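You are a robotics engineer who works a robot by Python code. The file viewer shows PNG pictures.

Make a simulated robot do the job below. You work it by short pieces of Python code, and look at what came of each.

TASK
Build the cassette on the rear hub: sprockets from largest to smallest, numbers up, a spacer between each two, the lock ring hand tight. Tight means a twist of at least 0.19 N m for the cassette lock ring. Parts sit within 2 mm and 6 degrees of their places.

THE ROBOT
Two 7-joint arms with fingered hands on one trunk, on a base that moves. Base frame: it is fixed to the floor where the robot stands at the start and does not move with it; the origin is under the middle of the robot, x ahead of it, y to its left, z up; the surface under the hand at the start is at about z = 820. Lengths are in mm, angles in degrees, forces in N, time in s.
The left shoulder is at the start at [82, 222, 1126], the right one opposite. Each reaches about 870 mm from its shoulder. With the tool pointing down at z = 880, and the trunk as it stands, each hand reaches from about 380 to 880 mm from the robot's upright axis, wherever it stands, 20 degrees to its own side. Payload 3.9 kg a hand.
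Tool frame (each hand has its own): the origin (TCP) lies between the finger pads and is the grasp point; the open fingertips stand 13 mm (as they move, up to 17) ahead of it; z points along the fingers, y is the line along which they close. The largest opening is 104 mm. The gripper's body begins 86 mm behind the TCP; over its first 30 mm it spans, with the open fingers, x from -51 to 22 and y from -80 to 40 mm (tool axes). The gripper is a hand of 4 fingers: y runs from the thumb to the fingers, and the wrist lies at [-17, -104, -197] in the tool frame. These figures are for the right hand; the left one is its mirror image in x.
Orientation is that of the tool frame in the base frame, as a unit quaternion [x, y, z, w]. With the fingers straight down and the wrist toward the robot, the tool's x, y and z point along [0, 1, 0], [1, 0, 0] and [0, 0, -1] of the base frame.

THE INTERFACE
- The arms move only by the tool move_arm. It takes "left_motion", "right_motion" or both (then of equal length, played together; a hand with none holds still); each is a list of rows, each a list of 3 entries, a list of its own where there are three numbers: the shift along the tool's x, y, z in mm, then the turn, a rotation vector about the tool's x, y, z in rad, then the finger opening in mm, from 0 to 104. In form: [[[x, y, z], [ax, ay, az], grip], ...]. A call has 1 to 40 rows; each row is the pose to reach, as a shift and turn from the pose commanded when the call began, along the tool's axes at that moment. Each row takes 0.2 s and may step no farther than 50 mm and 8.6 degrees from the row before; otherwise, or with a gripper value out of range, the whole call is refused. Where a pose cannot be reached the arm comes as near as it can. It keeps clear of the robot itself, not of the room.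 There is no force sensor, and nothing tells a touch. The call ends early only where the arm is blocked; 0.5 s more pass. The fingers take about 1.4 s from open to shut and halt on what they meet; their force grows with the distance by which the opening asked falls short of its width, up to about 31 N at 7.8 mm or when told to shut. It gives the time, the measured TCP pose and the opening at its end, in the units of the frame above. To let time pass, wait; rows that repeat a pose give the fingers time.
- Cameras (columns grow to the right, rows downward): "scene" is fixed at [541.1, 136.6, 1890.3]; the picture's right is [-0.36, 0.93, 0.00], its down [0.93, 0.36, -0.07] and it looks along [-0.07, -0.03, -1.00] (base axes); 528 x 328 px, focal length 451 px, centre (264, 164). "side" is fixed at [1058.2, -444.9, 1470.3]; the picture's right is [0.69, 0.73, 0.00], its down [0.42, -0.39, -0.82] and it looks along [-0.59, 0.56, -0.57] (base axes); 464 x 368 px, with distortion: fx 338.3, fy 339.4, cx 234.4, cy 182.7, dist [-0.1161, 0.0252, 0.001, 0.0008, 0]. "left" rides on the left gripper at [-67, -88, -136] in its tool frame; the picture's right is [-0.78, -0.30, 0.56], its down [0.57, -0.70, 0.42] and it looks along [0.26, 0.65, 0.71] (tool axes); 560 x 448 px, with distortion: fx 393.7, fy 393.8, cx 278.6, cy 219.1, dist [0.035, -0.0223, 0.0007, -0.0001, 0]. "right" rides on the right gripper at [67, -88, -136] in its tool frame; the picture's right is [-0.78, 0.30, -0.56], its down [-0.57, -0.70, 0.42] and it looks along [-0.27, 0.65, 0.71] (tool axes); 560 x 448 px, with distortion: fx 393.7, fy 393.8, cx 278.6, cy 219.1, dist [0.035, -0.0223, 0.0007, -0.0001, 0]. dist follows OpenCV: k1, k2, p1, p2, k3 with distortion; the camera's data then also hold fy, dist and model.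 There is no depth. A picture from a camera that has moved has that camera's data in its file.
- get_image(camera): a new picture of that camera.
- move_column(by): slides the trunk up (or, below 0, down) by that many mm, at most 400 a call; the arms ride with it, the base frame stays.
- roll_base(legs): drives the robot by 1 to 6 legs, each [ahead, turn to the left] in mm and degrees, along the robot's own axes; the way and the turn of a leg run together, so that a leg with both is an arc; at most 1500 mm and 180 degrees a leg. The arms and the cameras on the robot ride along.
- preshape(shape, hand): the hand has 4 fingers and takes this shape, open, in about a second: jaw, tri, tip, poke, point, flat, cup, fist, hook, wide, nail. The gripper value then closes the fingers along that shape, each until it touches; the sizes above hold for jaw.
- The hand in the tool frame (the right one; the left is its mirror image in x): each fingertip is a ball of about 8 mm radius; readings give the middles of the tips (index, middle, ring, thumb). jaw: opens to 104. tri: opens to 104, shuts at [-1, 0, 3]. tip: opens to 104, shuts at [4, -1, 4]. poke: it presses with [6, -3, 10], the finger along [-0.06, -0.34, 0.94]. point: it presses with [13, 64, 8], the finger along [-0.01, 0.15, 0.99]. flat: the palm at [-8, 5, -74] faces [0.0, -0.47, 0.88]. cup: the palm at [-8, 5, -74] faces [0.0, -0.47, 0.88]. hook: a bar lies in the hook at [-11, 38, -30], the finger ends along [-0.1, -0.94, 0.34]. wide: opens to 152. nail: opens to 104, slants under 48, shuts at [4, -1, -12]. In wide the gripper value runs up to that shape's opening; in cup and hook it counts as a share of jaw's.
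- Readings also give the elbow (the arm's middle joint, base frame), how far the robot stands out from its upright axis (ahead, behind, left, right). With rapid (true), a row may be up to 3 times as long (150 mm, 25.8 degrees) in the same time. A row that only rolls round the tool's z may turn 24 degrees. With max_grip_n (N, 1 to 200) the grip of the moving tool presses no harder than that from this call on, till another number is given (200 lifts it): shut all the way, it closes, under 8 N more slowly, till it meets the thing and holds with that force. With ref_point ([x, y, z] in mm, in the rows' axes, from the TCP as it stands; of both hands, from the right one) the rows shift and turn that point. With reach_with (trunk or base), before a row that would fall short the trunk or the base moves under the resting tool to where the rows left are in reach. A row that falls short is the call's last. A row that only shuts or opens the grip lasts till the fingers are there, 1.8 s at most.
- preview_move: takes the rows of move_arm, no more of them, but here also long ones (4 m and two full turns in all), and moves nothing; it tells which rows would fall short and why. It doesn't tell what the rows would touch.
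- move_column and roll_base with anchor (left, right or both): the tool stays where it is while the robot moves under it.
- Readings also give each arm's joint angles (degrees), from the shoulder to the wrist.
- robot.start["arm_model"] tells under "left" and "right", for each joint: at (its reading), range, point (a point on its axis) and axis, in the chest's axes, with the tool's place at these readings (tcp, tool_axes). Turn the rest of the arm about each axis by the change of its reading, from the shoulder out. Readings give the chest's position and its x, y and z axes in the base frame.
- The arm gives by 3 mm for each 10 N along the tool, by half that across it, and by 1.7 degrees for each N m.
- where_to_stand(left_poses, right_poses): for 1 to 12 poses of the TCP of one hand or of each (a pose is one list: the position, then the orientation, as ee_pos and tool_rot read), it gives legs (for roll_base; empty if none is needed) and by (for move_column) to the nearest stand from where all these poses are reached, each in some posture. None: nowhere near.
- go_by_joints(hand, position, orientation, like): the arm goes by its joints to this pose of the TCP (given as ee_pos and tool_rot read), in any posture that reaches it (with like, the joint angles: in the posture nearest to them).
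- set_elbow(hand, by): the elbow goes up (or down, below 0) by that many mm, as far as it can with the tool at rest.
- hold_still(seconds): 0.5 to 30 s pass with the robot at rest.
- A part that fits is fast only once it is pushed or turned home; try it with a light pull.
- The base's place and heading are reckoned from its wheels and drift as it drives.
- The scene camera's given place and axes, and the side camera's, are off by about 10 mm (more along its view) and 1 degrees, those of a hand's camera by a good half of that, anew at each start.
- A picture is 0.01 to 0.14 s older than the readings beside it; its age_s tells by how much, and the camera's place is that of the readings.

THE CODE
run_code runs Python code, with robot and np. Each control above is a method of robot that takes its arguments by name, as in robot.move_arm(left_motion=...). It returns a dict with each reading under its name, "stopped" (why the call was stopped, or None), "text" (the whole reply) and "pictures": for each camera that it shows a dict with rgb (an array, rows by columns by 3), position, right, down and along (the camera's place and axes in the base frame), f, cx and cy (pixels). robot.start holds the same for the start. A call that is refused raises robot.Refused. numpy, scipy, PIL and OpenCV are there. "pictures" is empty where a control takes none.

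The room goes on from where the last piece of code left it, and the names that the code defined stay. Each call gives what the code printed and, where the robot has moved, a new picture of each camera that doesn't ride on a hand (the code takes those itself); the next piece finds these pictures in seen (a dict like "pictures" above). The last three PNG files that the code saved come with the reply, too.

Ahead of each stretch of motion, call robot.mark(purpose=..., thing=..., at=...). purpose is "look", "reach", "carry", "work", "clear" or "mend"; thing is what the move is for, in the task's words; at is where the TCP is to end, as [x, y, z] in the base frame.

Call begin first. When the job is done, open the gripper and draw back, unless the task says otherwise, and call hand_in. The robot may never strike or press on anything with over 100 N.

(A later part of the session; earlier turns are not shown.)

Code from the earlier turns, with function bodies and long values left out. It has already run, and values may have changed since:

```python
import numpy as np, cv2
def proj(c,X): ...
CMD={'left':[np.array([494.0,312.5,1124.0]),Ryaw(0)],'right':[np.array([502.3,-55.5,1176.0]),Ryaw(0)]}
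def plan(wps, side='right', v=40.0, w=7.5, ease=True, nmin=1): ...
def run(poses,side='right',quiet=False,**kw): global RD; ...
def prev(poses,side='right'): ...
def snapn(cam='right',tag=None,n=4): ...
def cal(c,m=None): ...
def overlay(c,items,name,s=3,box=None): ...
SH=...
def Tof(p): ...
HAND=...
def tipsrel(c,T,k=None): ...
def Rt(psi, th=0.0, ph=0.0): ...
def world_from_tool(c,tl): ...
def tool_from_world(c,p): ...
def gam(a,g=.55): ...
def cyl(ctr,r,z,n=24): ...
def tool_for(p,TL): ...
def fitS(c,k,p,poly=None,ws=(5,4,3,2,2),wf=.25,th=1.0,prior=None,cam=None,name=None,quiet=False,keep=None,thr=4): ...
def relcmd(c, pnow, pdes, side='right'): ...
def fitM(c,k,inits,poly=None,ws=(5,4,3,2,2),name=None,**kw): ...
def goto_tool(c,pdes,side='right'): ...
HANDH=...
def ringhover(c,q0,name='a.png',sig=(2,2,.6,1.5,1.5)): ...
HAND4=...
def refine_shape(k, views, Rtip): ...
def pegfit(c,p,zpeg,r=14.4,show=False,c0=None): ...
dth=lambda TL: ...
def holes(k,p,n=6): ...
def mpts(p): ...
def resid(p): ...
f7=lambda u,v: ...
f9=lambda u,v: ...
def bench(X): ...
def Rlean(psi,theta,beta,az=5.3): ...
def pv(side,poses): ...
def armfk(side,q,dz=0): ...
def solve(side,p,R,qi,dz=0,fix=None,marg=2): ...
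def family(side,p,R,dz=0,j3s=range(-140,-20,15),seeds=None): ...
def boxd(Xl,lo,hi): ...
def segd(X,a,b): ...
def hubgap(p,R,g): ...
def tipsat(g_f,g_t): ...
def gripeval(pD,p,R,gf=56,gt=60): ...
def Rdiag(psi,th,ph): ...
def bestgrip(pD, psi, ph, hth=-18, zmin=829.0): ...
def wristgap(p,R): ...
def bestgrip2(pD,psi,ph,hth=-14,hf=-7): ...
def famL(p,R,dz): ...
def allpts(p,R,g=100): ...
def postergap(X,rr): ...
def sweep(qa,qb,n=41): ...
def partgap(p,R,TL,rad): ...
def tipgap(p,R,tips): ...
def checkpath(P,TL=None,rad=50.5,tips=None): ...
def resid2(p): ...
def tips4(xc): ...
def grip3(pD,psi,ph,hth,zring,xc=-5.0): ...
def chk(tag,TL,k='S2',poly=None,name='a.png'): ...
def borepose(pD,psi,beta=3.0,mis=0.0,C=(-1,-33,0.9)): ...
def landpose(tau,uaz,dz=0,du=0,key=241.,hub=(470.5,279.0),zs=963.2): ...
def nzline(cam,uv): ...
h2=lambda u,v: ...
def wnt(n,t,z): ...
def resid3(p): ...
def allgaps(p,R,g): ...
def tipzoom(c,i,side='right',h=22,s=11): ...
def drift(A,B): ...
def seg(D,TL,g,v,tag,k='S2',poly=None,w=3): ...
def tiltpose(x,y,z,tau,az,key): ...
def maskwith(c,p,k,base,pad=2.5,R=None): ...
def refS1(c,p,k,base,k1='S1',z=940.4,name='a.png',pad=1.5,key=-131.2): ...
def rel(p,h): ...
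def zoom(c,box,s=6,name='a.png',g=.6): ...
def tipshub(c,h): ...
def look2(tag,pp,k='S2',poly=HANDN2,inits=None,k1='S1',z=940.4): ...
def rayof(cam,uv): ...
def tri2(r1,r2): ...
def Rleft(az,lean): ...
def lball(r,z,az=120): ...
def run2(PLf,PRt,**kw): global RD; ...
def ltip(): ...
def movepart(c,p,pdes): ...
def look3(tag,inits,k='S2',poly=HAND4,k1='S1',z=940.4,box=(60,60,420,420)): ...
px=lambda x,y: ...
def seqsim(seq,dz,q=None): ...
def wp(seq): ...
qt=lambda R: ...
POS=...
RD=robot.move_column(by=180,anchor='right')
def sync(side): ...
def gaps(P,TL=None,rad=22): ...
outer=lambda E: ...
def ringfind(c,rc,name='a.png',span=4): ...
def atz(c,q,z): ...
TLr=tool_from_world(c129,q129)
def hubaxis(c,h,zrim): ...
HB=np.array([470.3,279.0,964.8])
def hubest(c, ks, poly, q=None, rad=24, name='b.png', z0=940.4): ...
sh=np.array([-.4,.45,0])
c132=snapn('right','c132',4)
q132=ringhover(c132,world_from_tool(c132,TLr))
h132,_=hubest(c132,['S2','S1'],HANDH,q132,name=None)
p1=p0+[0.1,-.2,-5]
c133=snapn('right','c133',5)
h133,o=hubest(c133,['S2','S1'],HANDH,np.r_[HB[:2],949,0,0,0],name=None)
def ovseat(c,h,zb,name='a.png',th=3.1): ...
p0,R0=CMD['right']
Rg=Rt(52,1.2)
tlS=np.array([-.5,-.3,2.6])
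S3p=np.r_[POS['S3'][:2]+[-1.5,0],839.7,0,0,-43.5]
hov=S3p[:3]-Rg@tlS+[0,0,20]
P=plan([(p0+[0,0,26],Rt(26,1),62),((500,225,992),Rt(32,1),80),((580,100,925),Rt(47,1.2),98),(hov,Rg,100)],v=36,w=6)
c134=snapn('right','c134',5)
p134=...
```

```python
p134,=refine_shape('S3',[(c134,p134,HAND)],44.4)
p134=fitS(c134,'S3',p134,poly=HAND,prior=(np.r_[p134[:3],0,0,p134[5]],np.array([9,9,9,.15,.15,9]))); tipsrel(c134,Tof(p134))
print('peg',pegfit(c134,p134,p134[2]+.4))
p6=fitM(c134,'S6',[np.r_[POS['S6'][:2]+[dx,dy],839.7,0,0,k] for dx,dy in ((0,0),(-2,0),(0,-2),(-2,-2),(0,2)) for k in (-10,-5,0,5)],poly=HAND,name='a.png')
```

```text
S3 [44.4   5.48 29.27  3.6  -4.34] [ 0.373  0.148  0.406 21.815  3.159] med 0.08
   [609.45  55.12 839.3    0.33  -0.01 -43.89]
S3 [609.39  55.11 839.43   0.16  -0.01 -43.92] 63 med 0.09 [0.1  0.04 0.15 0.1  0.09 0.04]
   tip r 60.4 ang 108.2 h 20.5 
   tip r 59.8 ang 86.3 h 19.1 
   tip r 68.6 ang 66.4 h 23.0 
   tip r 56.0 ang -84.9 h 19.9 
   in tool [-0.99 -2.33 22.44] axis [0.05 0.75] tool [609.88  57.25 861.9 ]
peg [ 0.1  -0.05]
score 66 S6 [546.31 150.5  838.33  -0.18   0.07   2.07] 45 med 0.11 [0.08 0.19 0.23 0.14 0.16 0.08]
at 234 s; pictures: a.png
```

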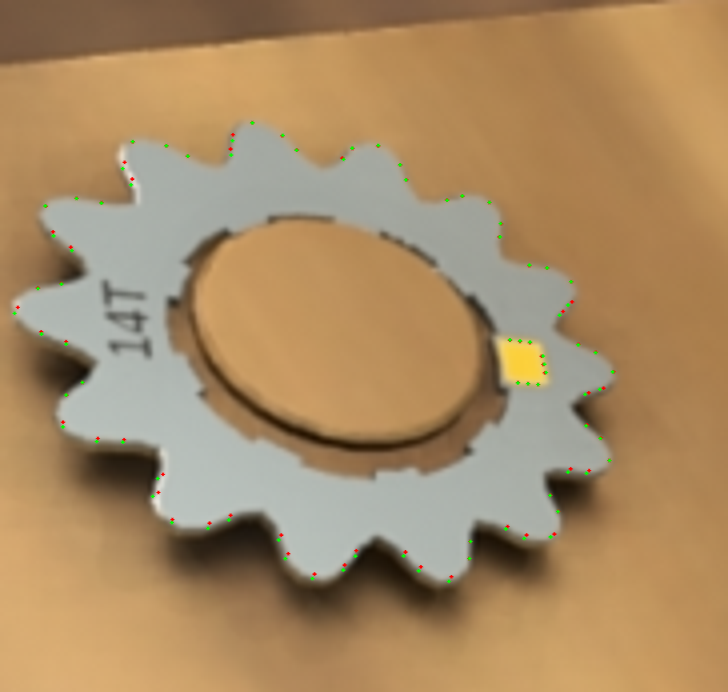

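```python
Rg=Rt(52,0.9); tlS=np.array([-.5,-.8,2.3])
tg=goto_tool(c134,p134[:3]-Rg@tlS); p0,R0=CMD['right']; print(tg)
run([(p0*.55+tg*.45,Rg,100),(p0*.2+tg*.8,Rg,98),(tg,Rg,96)])
c135=snapn('right','c135',4)
p135=fitS(c135,'S3',p134,poly=HAND4,name='a.png',prior=(np.r_[p134[:3],0,0,p134[5]],np.array([9,9,9,.15,.15,9]))); tipsrel(c135,Tof(p135))
```

```text
[608.45733424  54.78465853 842.14728887]
t 235.6 stop None pos [609.9, 55.6, 842.2] d [1.4 0.8 0.1] yaw 52.1 drot [ 0.15 -0.11  0.08] grip 93.2
   tips [[11.8, 55.3, 4.1], [-10.4, 55.8, 3.9], [-33.5, 56.6, 0.7], [-0.4, -56.0, 1.2]] q [61.3, 67.9, -110.5, 99.7, -4.6, -17.2, 98.4] elbow [469.8, -281.1, 1270.7] chest [37.4, 8.9, 1303.7]
S3 [610.78  55.19 838.43   0.24  -0.12 -43.69] 50 med 0.10 [0.12 0.05 0.17 0.11 0.09 0.05]
   tip r 57.7 ang 109.1 h -0.6 
   tip r 57.4 ang 86.8 h -0.4 
   tip r 65.7 ang 66.6 h 2.8 
   tip r 55.2 ang -85.4 h 0.8 
   in tool [-1.52 -0.86  2.73] axis [-0.03  0.75] tool [610.08  56.77 841.18]
at 236 s; pictures: scene, side, a.png
```

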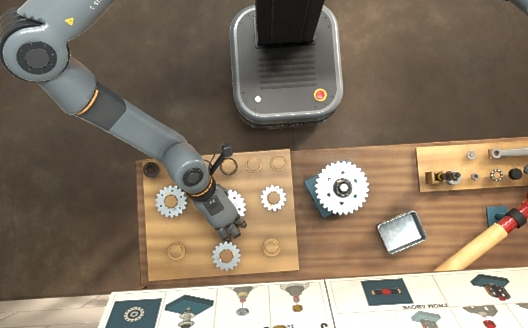

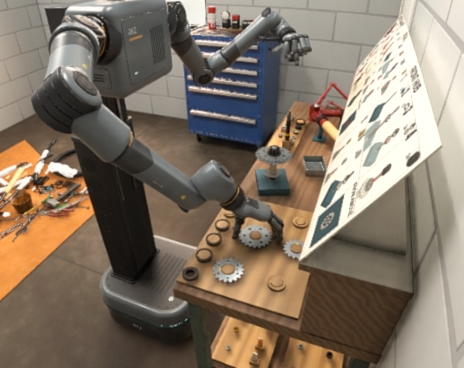

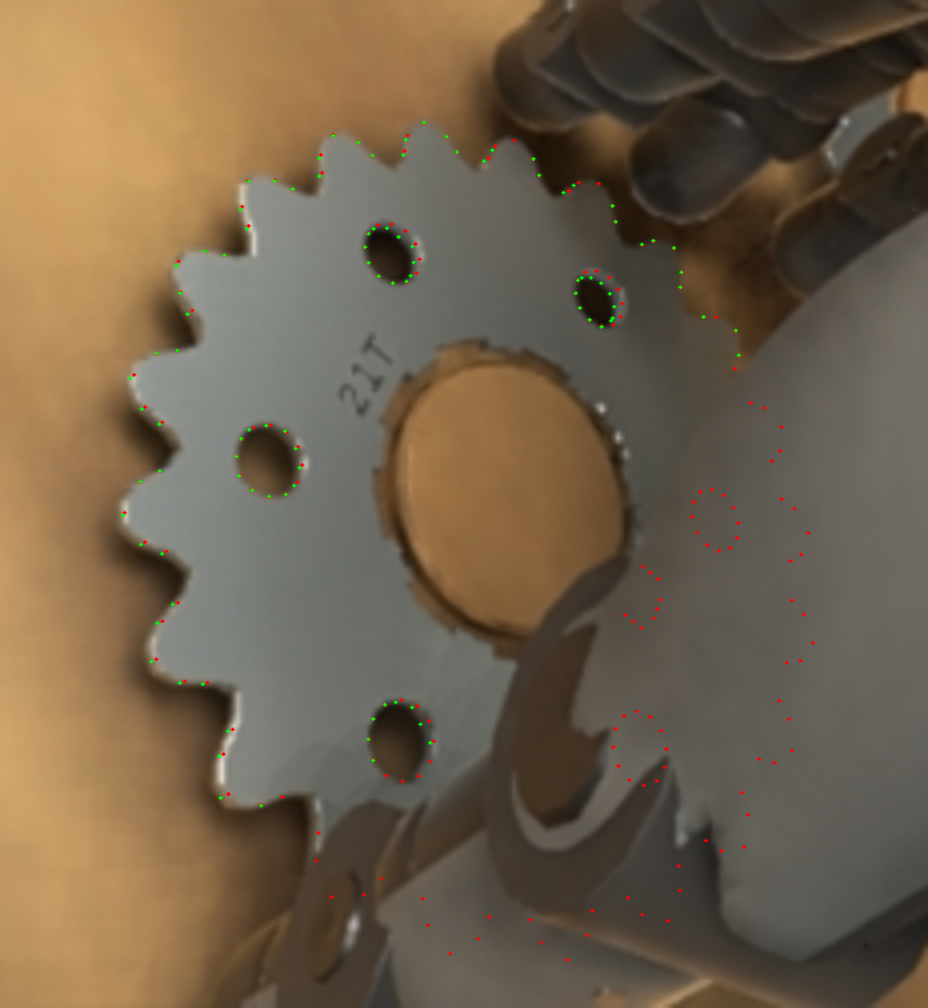

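```python
p0,R0=CMD['right']; p1=p0+R0@[-.9,0,.55]
run([(p1,R0,92),(p1,R0,73)],max_grip_n=7.5)
c136=snapn('right','c136',4)
p136=fitS(c136,'S3',p135,poly=HAND4,name='a.png'); tipsrel(c136,Tof(p136)); print('peg',pegfit(c136,p136,p136[2]+.4))
```

```text
t 236.9 stop None pos [608.9, 56.2, 841.5] d [-0.3  2.  -0.1] yaw 51.9 drot [-0.13  0.11 -0.07] grip 86.1
   tips [[11.9, 48.1, 5.4], [-11.0, 50.6, 4.1], [-33.8, 46.2, -0.1], [-0.4, -49.1, 4.0]] q [61.4, 67.7, -110.6, 99.4, -4.3, -17.1, 98.3] elbow [471.1, -279.4, 1269.1] chest [37.2, 8.9, 1303.7]
S3 [612.61  54.42 839.65   0.56   0.8  -44.77] 47 med 0.07 [0.12 0.05 0.18 0.16 0.12 0.06]
   tip r 49.2 ang 113.0 h -3.1 
   tip r 50.6 ang 86.4 h -1.4 
   tip r 55.3 ang 61.7 h 3.1 
   tip r 50.0 ang -84.9 h -3.1 
   in tool [-1.93  0.89  1.75] axis [-0.94  0.9 ] tool [610.53  54.89 841.39]
peg [-1.55 -0.95]
at 237 s; pictures: scene, side, a.png
```

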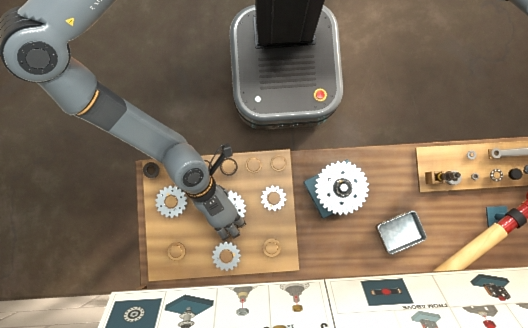

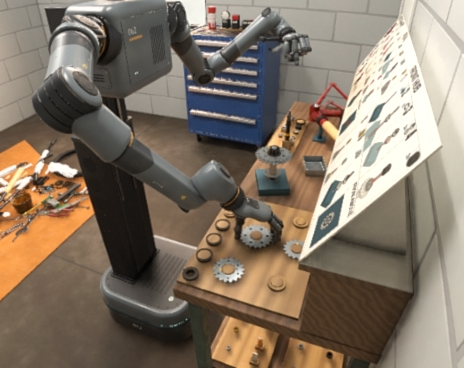

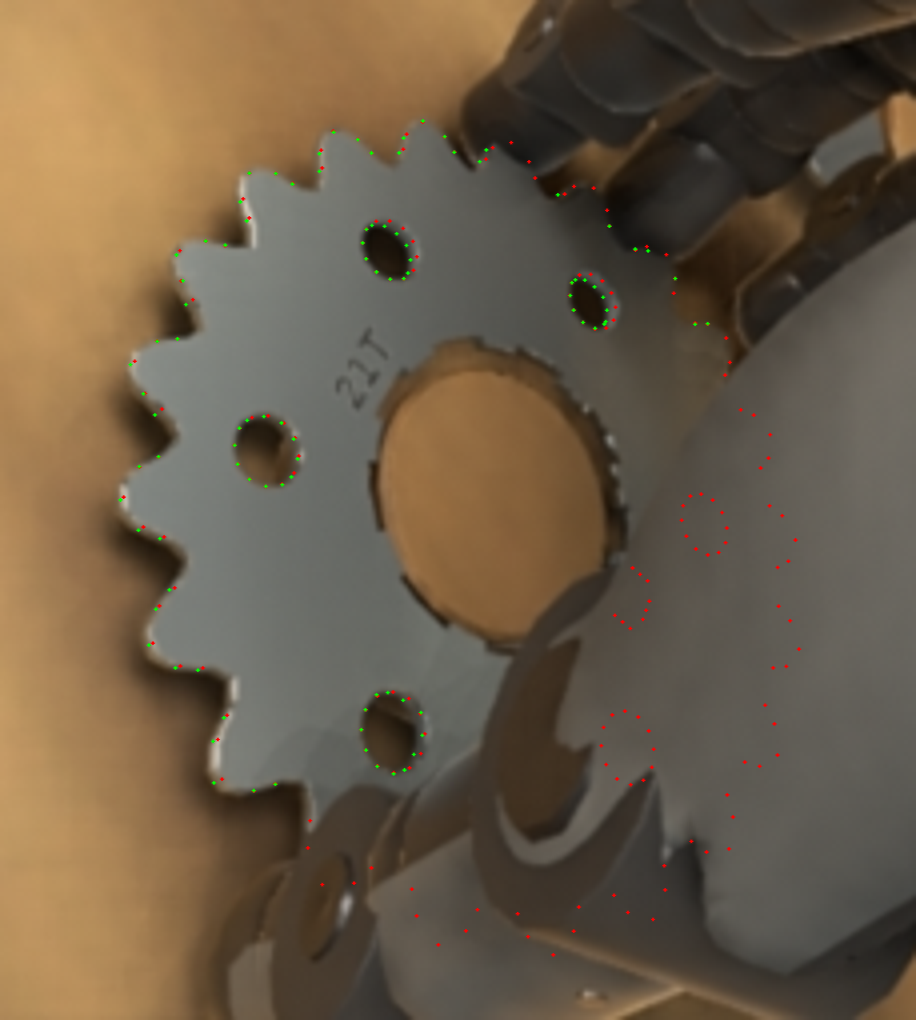

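```python
TL=tool_from_world(c136,p136)
robot.mark(purpose='carry',thing='21T sprocket',at=[470,279,957])
p0,R0=CMD['right']; s=np.array([-1.0,-.6,0])
run([(p0+s+[0,0,dz],R0,73) for dz in (.5,3,8,15,24,33)])
def chk2(tag,TL,k,poly=HAND4,name='a.png'):
    c=snapn('right',tag,3)
    p=fitS(c,k,world_from_tool(c,TL),poly=poly,ws=(8,5,3,2,2),name=name); tipsrel(c,Tof(p)); T2=tool_from_world(c,p); print('   drift',np.round(drift(TL,T2),2))
    return c,p,T2
c137,p137,TL=chk2('c137',TL,'S3')
```

```text
t 238.8 stop None pos [607.0, 53.6, 874.7] d [-1.2 -0.   0.1] yaw 52.1 drot [ 0.05 -0.07  0.08] grip 86.0
   tips [[11.9, 48.1, 5.4], [-11.0, 50.6, 4.1], [-33.1, 45.2, 0.1], [-0.4, -49.1, 4.0]] q [68.5, 71.6, -115.7, 105.4, -1.8, -17.8, 98.3] elbow [468.9, -285.6, 1300.6] chest [37.6, 8.8, 1303.7]
S3 [611.82  52.98 871.69   1.42   1.75 -44.53] 48 med 0.16 [0.13 0.06 0.19 0.16 0.12 0.07]
   tip r 49.2 ang 113.0 h -3.4 
   tip r 50.4 ang 86.4 h -1.2 
   tip r 53.9 ang 61.6 h 3.6 
   tip r 50.1 ang -85.2 h -3.2 
   in tool [-2.12  0.99  1.73] axis [-2.23  0.99] tool [609.52  53.47 873.41]
   drift [0.21 1.32]
at 239 s; pictures: scene, side, a.png
```

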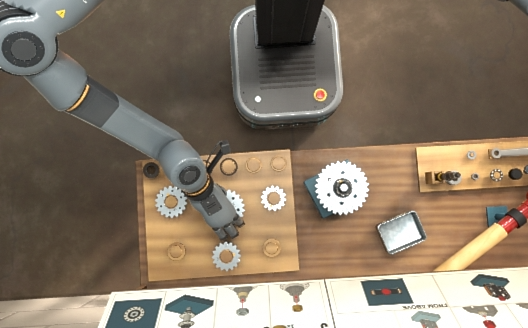

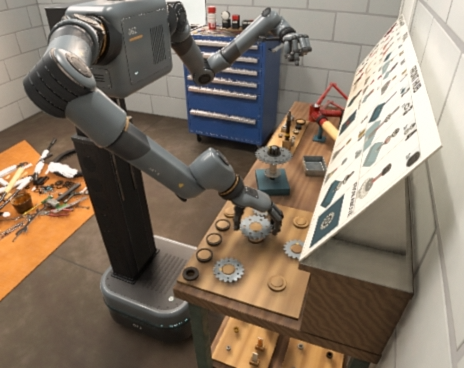

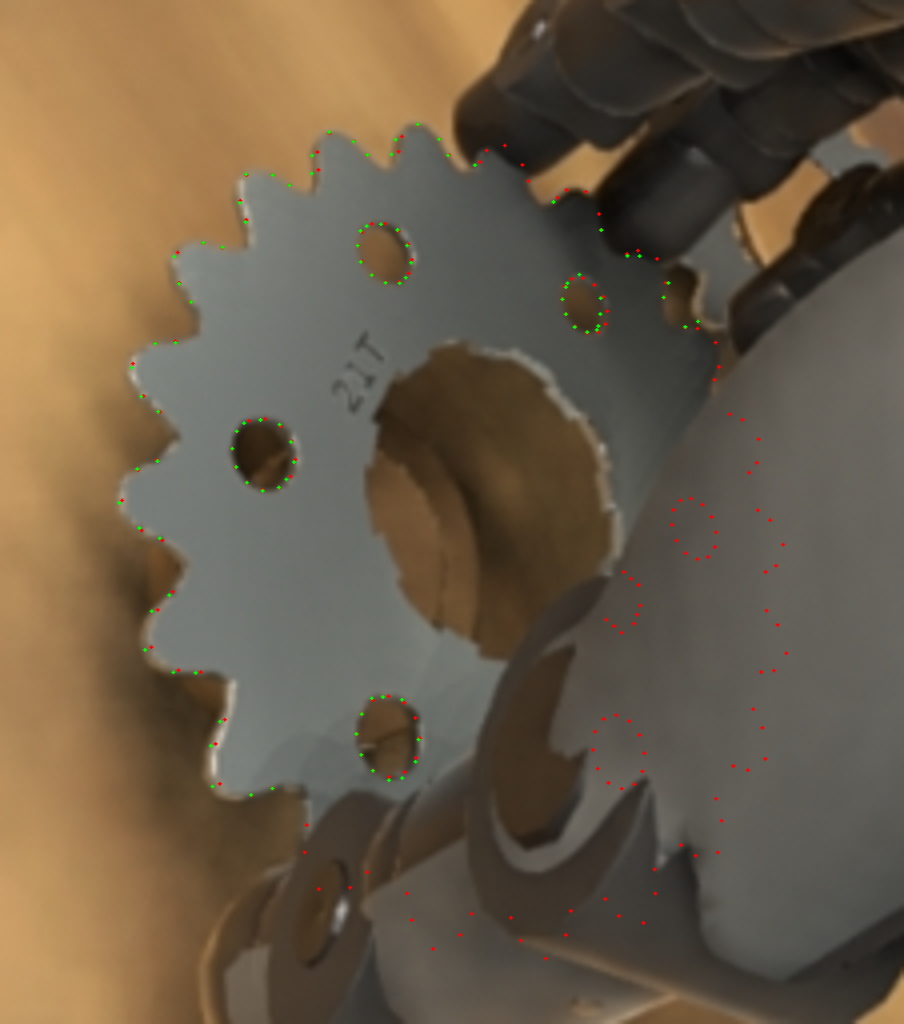

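```python
k0=p137[5]
D=[[606,62,905,0,0,k0-8],[590,95,945,0,0,k0-25],[555,150,975,0,0,k0-48]]
P=plan([(*tool_for(np.array(d,float),TL),73) for d in D],v=13,w=4.5)
gaps(P,TL,43); print(prev(P)[:60]); print(np.abs(np.diff(np.array([p for p,_,_ in P]),axis=0)).max(0).round(1))
run(P)
c138,p138,TL=chk2('c138',TL,'S3')
```

```text
rows 15 min gaps hand/body/wrist/cam/poster/part [ 77. 129. 136. 132.  89.  62.] from row 3 [ 77. 129. 136. 132.  89.  62.]
every row is in reach
right fingertips at the last pose, as 
[ 6.  10.8 11.1]
t 242.2 stop None pos [553.2, 153.0, 977.5] d [-0.6  0.9  0.9] yaw 4.3 drot [-0.24  0.09  0.22] grip 86.0
   tips [[11.1, 48.7, 5.5], [-11.0, 50.6, 4.1], [-33.1, 45.2, 0.1], [-0.4, -49.1, 4.0]] q [85.0, 52.4, -108.7, 121.8, 39.7, -77.2, 124.5] elbow [504.9, -171.5, 1336.8] chest [38.4, 8.4, 1305.2]
S3 [555.71 150.18 974.92   0.47  -0.06 -92.58] 51 med 0.09 [0.11 0.07 0.16 0.12 0.12 0.05]
   tip r 49.4 ang 111.9 h -3.5 
   tip r 50.4 ang 86.3 h -1.0 
   tip r 54.0 ang 61.7 h 4.0 
   tip r 50.1 ang -84.6 h -2.8 
   in tool [-1.85  1.04  1.95] axis [-2.76  0.83] tool [554.5  152.01 976.78]
   drift [0.35 0.62]
at 242 s; pictures: scene, side, a.png
```

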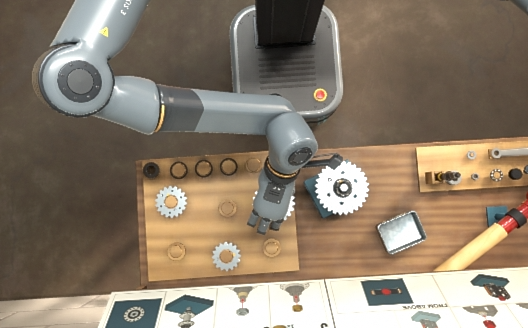

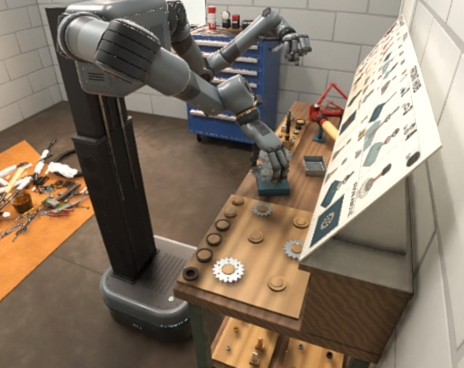

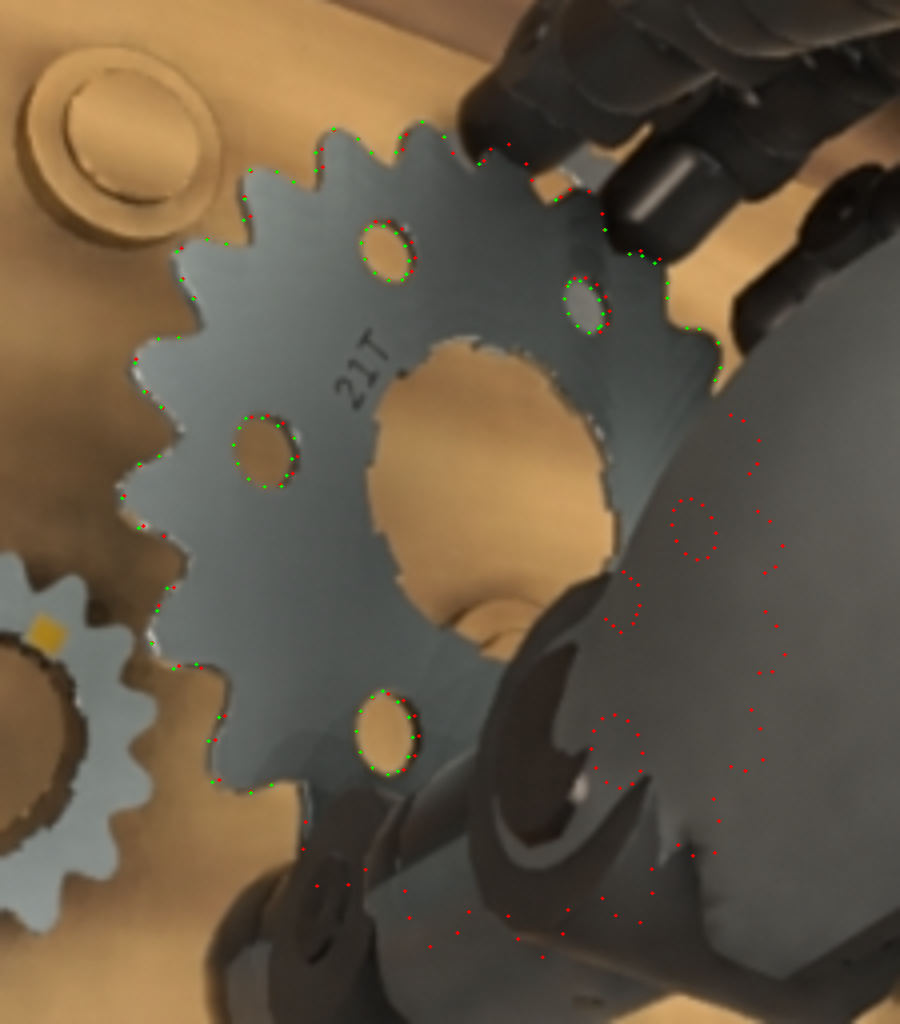

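```python
KK=-130.8; AZ=146.
uA=np.array([np.cos(np.radians(AZ)),np.sin(np.radians(AZ))])
pH=tiltpose(*(HB[:2]+.6*uA),HB[2]+5.9,3.5,AZ,KK)
D=[tiltpose(520,205,988,1,AZ,-112),tiltpose(482,262,988,3,AZ,-128),pH+[0,-1,6,0,0,0],pH]
P=plan([(*tool_for(np.array(d,float),TL),73) for d in D],v=14,w=4.5)
gaps(P,TL,43); print(prev(P)[:60]); print(np.array([p for p,_,_ in P]).round().tolist())
print([round(tipgap(p,R,RD['right_fingertips'])) for p,R,_ in P])
```

```text
rows 14 min gaps hand/body/wrist/cam/poster/part [ 14.  92.  87. 132. 101.   3.] from row 3 [ 14.  92.  87. 132. 103.   3.]
every row is in reach
right fingertips at the last pose, as 
[[550.0, 158.0, 979.0], [547.0, 164.0, 981.0], [542.0, 172.0, 983.0], [536.0, 181.0, 986.0], [528.0, 193.0, 989.0], [520.0, 206.0, 990.0], [511.0, 220.0, 990.0], [502.0, 235.0, 990.0], [493.0, 248.0, 990.0], [485.0, 260.0, 990.0], [478.0, 269.0, 989.0], [472.0, 277.0, 984.0], [470.0, 280.0, 979.0], [470.0, 282.0, 972.0]]
[69, 62, 54, 46, 40, 36, 25, 14, 11, 13, 18, 23, 23, 17]
at 242 s; pictures: scene, side
```

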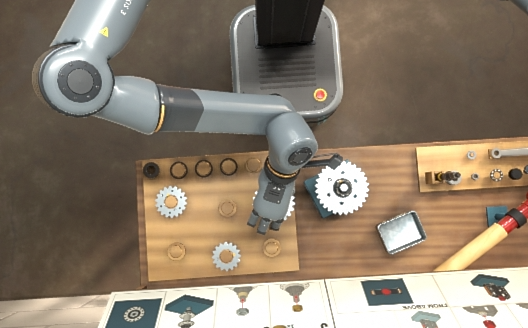

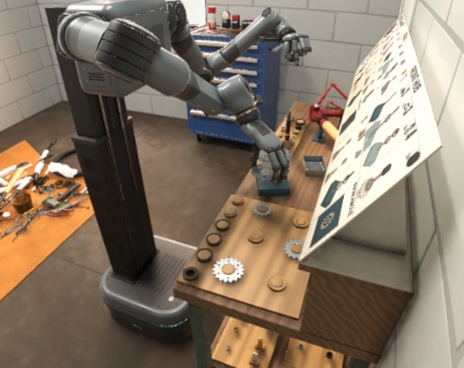

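```python
run(P)
def hover(tag,TL,k,refs,poly=HAND4,box=(120,160,380,420)):
    c=snapn('right',tag,4); zoom(c,box,4,'c.png')
    p=fitS(c,k,world_from_tool(c,TL),poly=poly,ws=(4,3,2,2),name='a.png'); T2=tool_from_world(c,p); print('   drift',np.round(drift(TL,T2),2),'in tool',T2[0].round(2))
    h,o=hubest(c,refs,poly,p,rad=SH[k][0]); 
    d,u,v=rel(p,np.r_[h,0,0,KK]); print('   by TL',(world_from_tool(c,TL)[:3]-h).round(2)); return c,p,h,T2
c139,p139,h139,T2=hover('c139',TL,'S3',['S2','S1'])
```

```text
t 245.6 stop None pos [469.5, 280.6, 971.6] d [-0.4 -1.  -0.9] yaw -33.6 drot [0.04 0.09 0.25] grip 86.0
   tips [[11.1, 48.7, 5.5], [-11.0, 50.6, 4.1], [-33.1, 45.2, 0.1], [-0.4, -49.1, 4.0]] q [87.0, 11.5, -97.1, 87.6, 70.5, -104.3, 154.0] elbow [446.9, 22.6, 1287.6] chest [37.2, 8.4, 1303.9]
S3 [ 470.56  279.82  970.14   -1.67   -2.52 -130.55] 51 med 0.13 [0.06 0.13 0.16 0.11 0.14 0.05]
   drift [0.11 0.34] in tool [-1.82  1.1   1.87]
score 41 S2 [ 470.66  279.51  946.      0.04   -0.03 -131.61] 20 med 0.13 [0.11 0.12 0.22 0.15 0.13 0.13]
score 43 S1 [ 470.09  280.05  941.14    0.04   -0.02 -130.73] 16 med 0.06 [0.18 0.2  0.35 0.14 0.14 0.11]
hub [[470.39, 279.91, 965.3], [470.49, 280.0, 965.34]]
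rel [ 0.12 -0.14  4.82] tilt 3.0 az 146 along u -0.18 v -0.05 dkey 0.25
   by TL [ 0.05 -0.13  4.73]
at 246 s; pictures: scene, side, c.png, a.png, b.png
```

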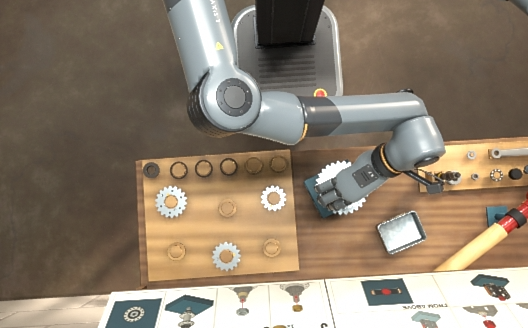

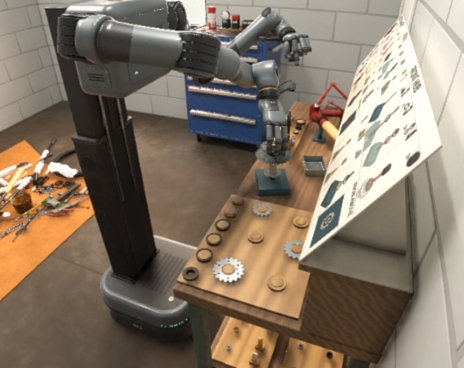

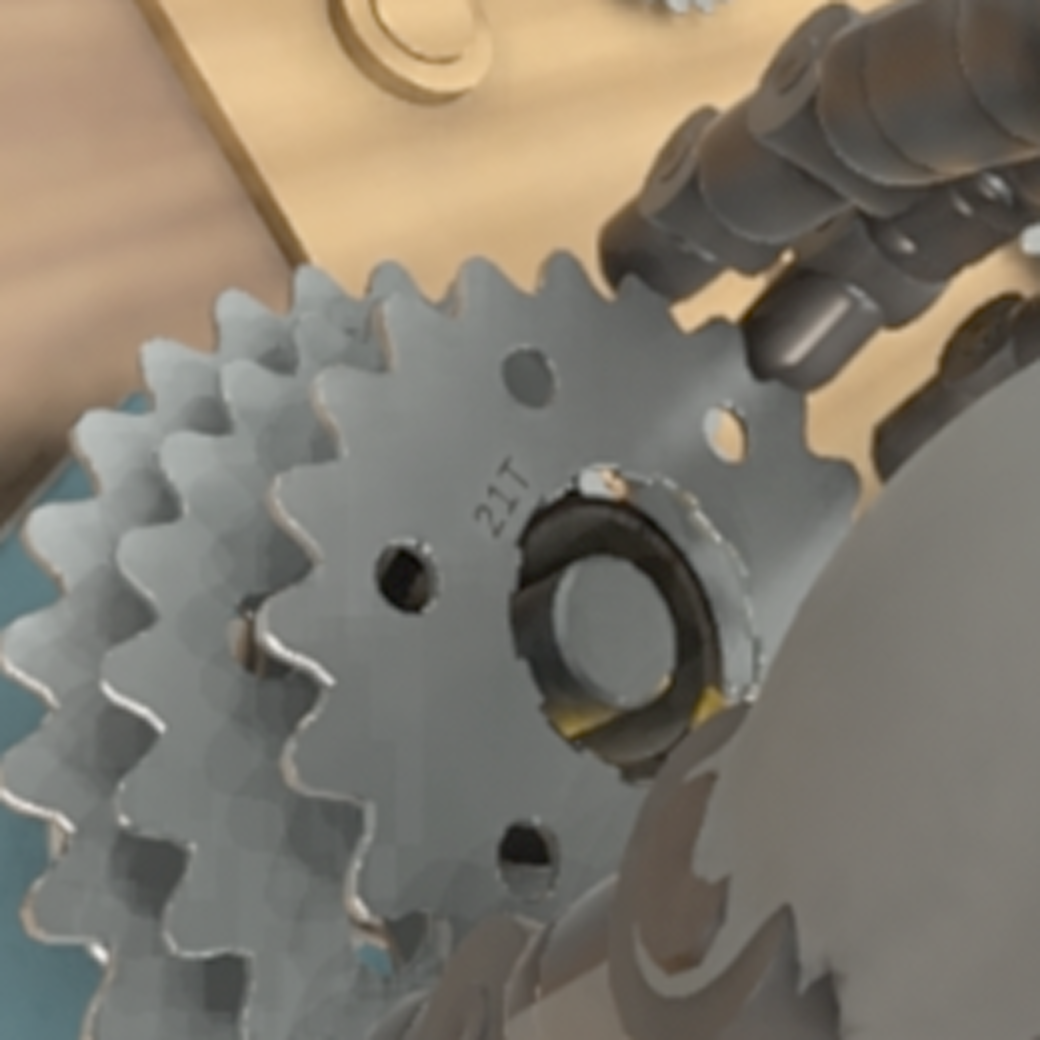

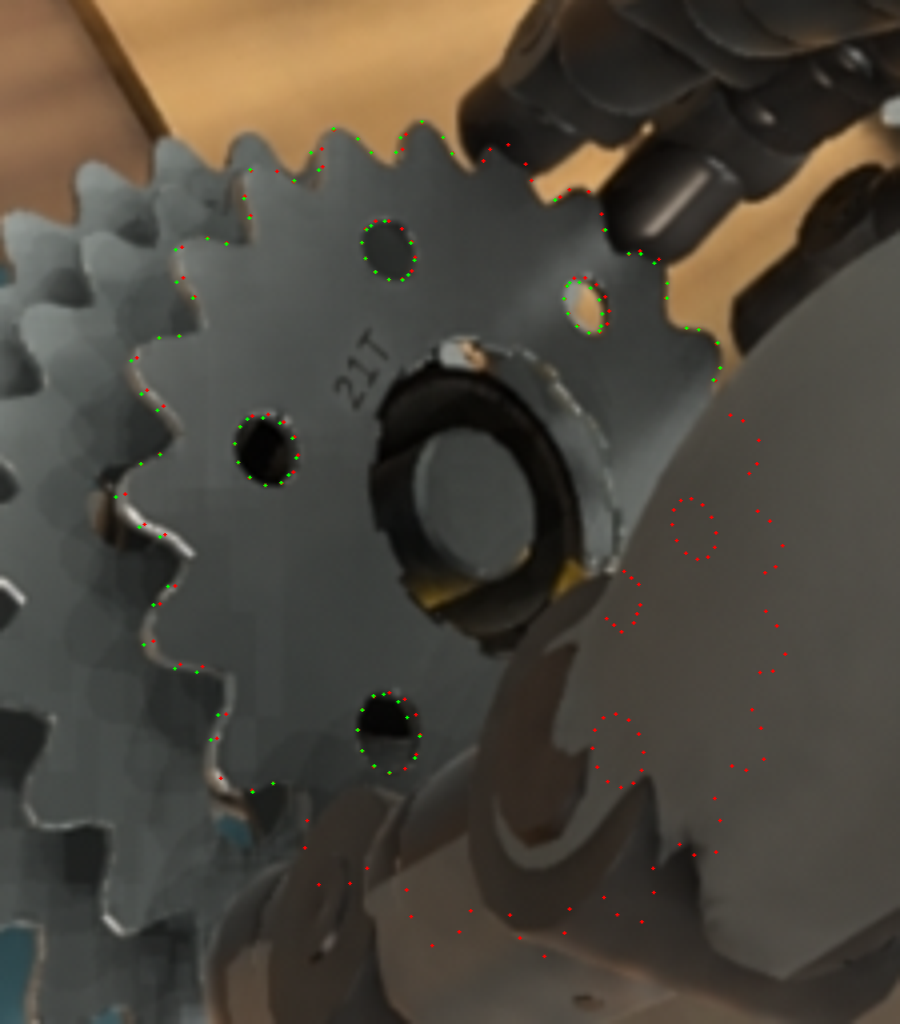

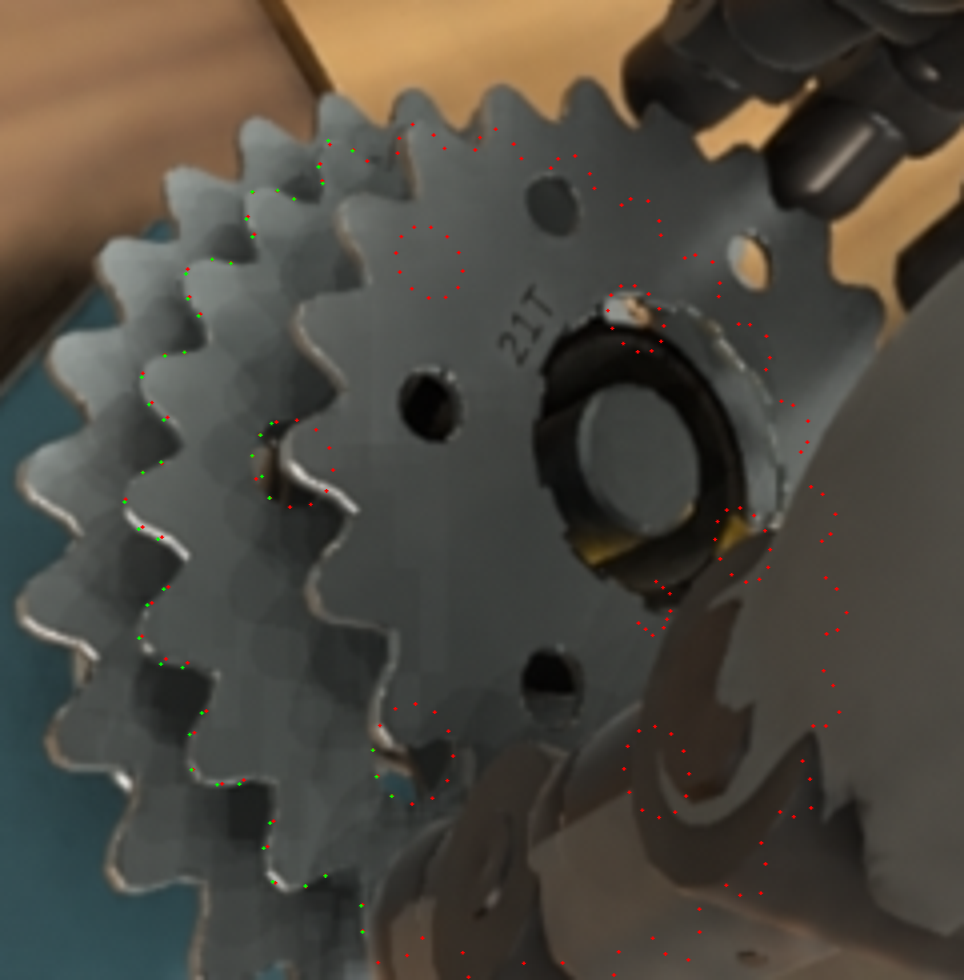

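```python
TL=T2; p0,R0=CMD['right']; s=np.r_[.55*uA,0]
run([(p0+s+[0,0,-1.2],R0,73),(p0+s+[0,0,-2.9],R0,73)])
c140,p140,h140,T2=hover('c140',TL,'S3',['S2','S1'])
```

```text
t 246.6 stop None pos [469.9, 281.5, 968.4] d [ 0.4 -0.4 -1.2] yaw -33.6 drot [0.04 0.09 0.25] grip 86.0
   tips [[11.1, 48.7, 5.5], [-11.0, 50.6, 4.1], [-33.1, 45.2, 0.1], [-0.4, -49.1, 4.0]] q [87.2, 11.0, -97.9, 87.1, 70.9, -103.5, 154.2] elbow [446.2, 22.7, 1289.6] chest [36.6, 8.9, 1303.7]
S3 [ 470.67  279.73  966.57   -1.73   -2.45 -130.6 ] 51 med 0.13 [0.06 0.14 0.17 0.11 0.14 0.06]
   drift [0.04 0.13] in tool [-1.82  1.11  1.83]
score 38 S2 [ 470.84  278.93  946.13    0.02    0.05 -131.67] 14 med 0.09 [0.15 0.16 0.22 0.15 0.13 0.15]
score 38 S1 [ 470.63  279.24  940.81    0.06    0.   -130.59] 17 med 0.13 [0.2  0.22 0.35 0.14 0.14 0.12]
hub [[470.57, 279.33, 965.43], [471.03, 279.19, 965.01]]
rel [-0.13  0.48  1.35] tilt 3.0 az 145 along u 0.38 v 0.32 dkey 0.20
   by TL [-0.14  0.48  1.31]
at 247 s; pictures: scene, side, c.png, a.png, b.png
```

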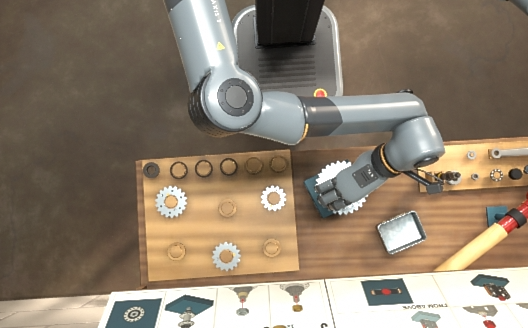

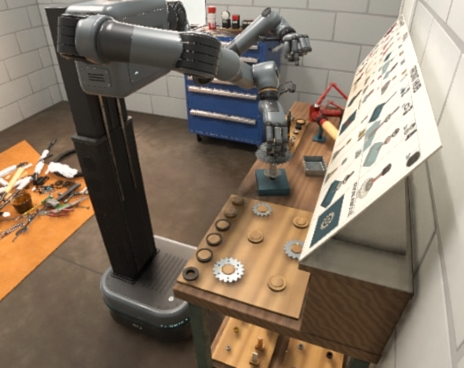

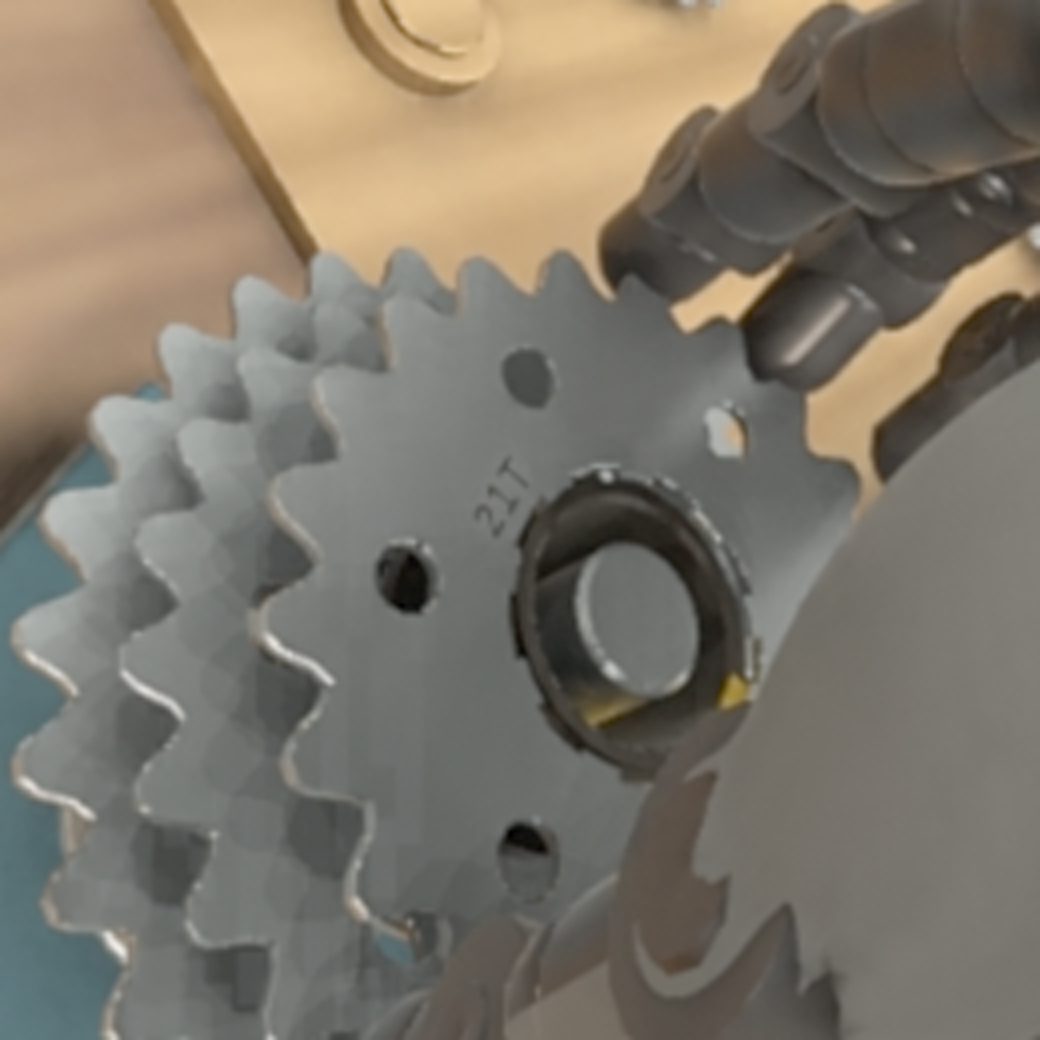

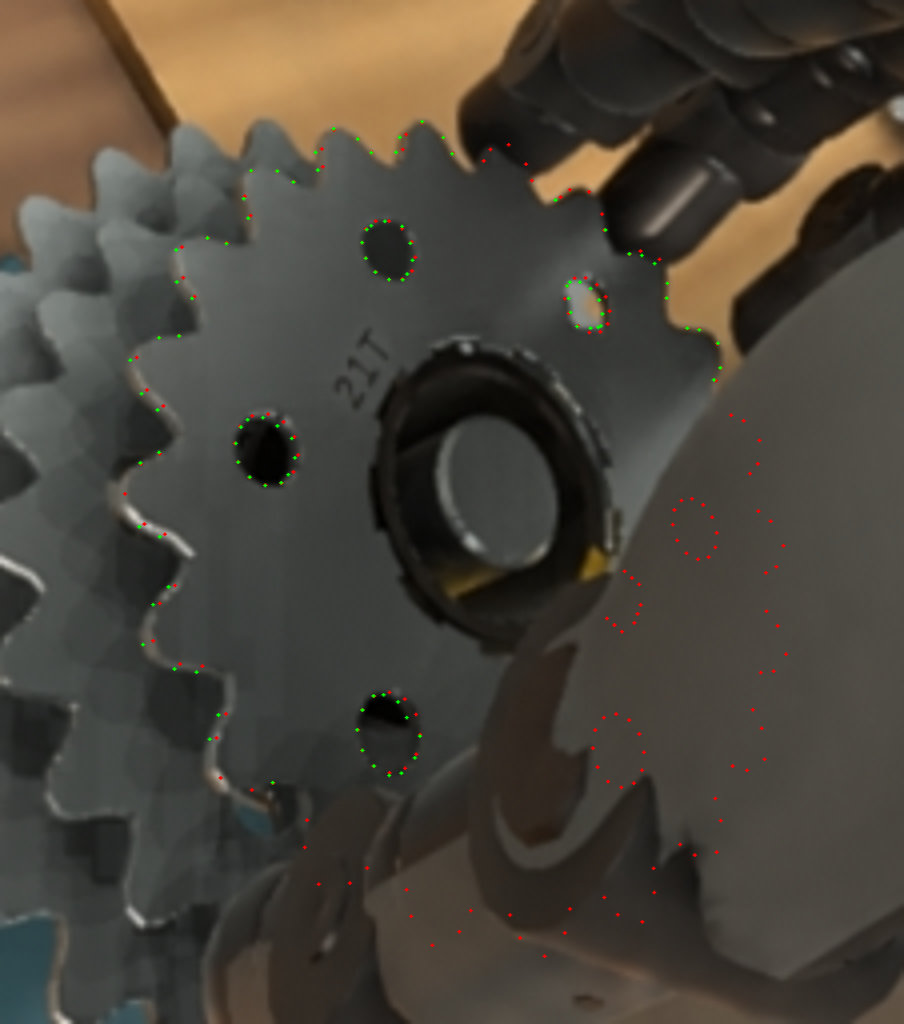

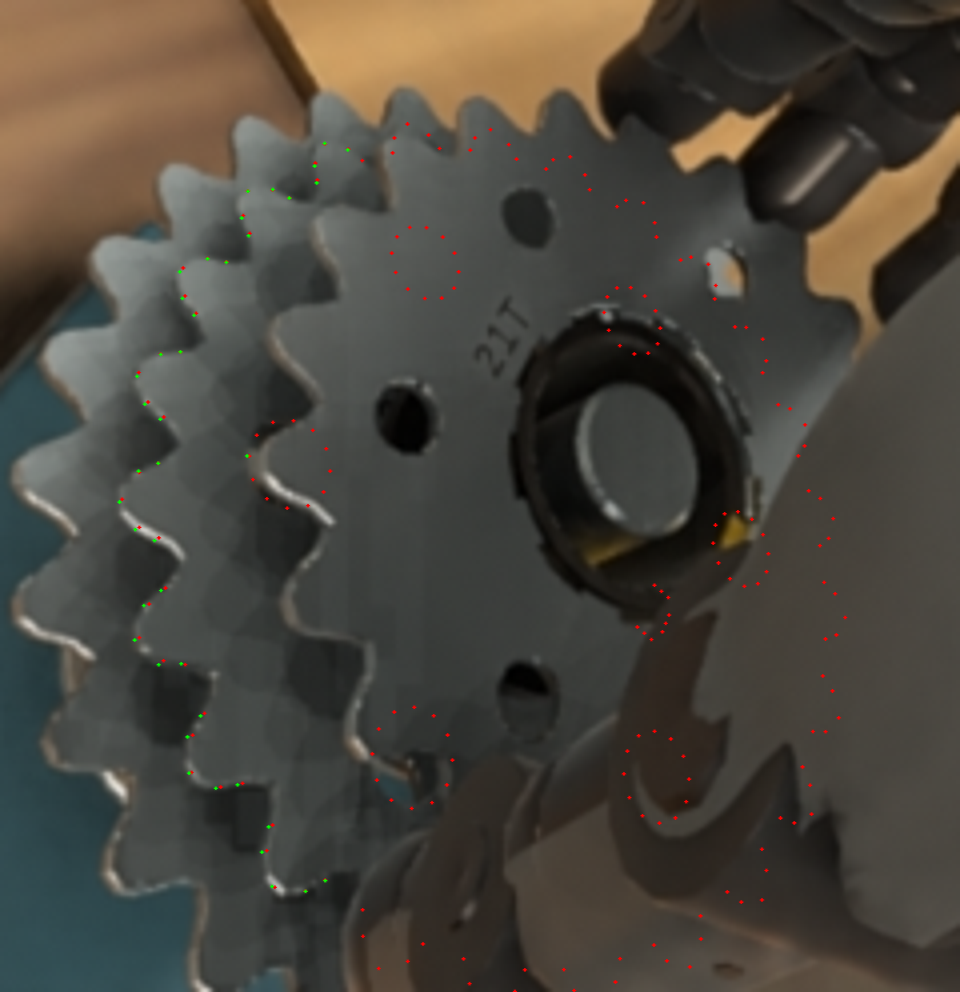

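```python
def stepsto(c,p,h,steps,g):
    # steps: (dx,dy,dz over rim,tilt,az) of the part relative to the hub estimate h
    return [(*relcmd(c,p,tiltpose(h[0]+dx,h[1]+dy,h[2]+dz,t,az,KK)),g) for dx,dy,dz,t,az in steps]
run(stepsto(c140,p140,h140,[(0,0,1.1,2.8,AZ),(0,0,-.5,2,AZ),(0,0,-2.5,1,AZ)],73))
c141,p141,h141,T2=hover('c141',TL,'S3',['S2','S1'])
```

```text
t 247.7 stop None pos [468.9, 280.8, 965.8] d [-0.7 -0.6  0. ] yaw -34.1 drot [-0.19  0.12 -0.01] grip 86.3
   tips [[11.6, 47.9, 5.2], [-11.0, 50.6, 4.1], [-33.1, 45.2, 0.1], [0.4, -49.0, 3.7]] q [86.5, 11.9, -97.3, 87.4, 71.0, -102.4, 154.0] elbow [446.1, 19.9, 1284.4] chest [36.7, 9.0, 1303.7]
S3 [ 470.2   278.49  964.35   -1.08   -0.69 -131.48] 50 med 0.11 [0.06 0.13 0.18 0.11 0.14 0.05]
   drift [0.15 0.53] in tool [-1.68  1.05  1.87]
score 37 S2 [ 470.34  277.93  947.54   -0.03   -0.03 -131.63] 12 med 0.17 [0.16 0.18 0.27 0.15 0.14 0.17]
score 46 S1 [ 469.8   278.48  942.35    0.05    0.   -130.78] 19 med 0.09 [0.11 0.12 0.21 0.13 0.13 0.11]
hub [[470.07, 278.33, 966.84], [470.2, 278.43, 966.55]]
rel [ 0.07  0.11 -2.35] tilt 1.3 az 122 along u 0.06 v 0.12 dkey -0.68
   by TL [ 0.03 -0.04 -2.34]
at 248 s; pictures: scene, side, c.png, a.png, b.png
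```

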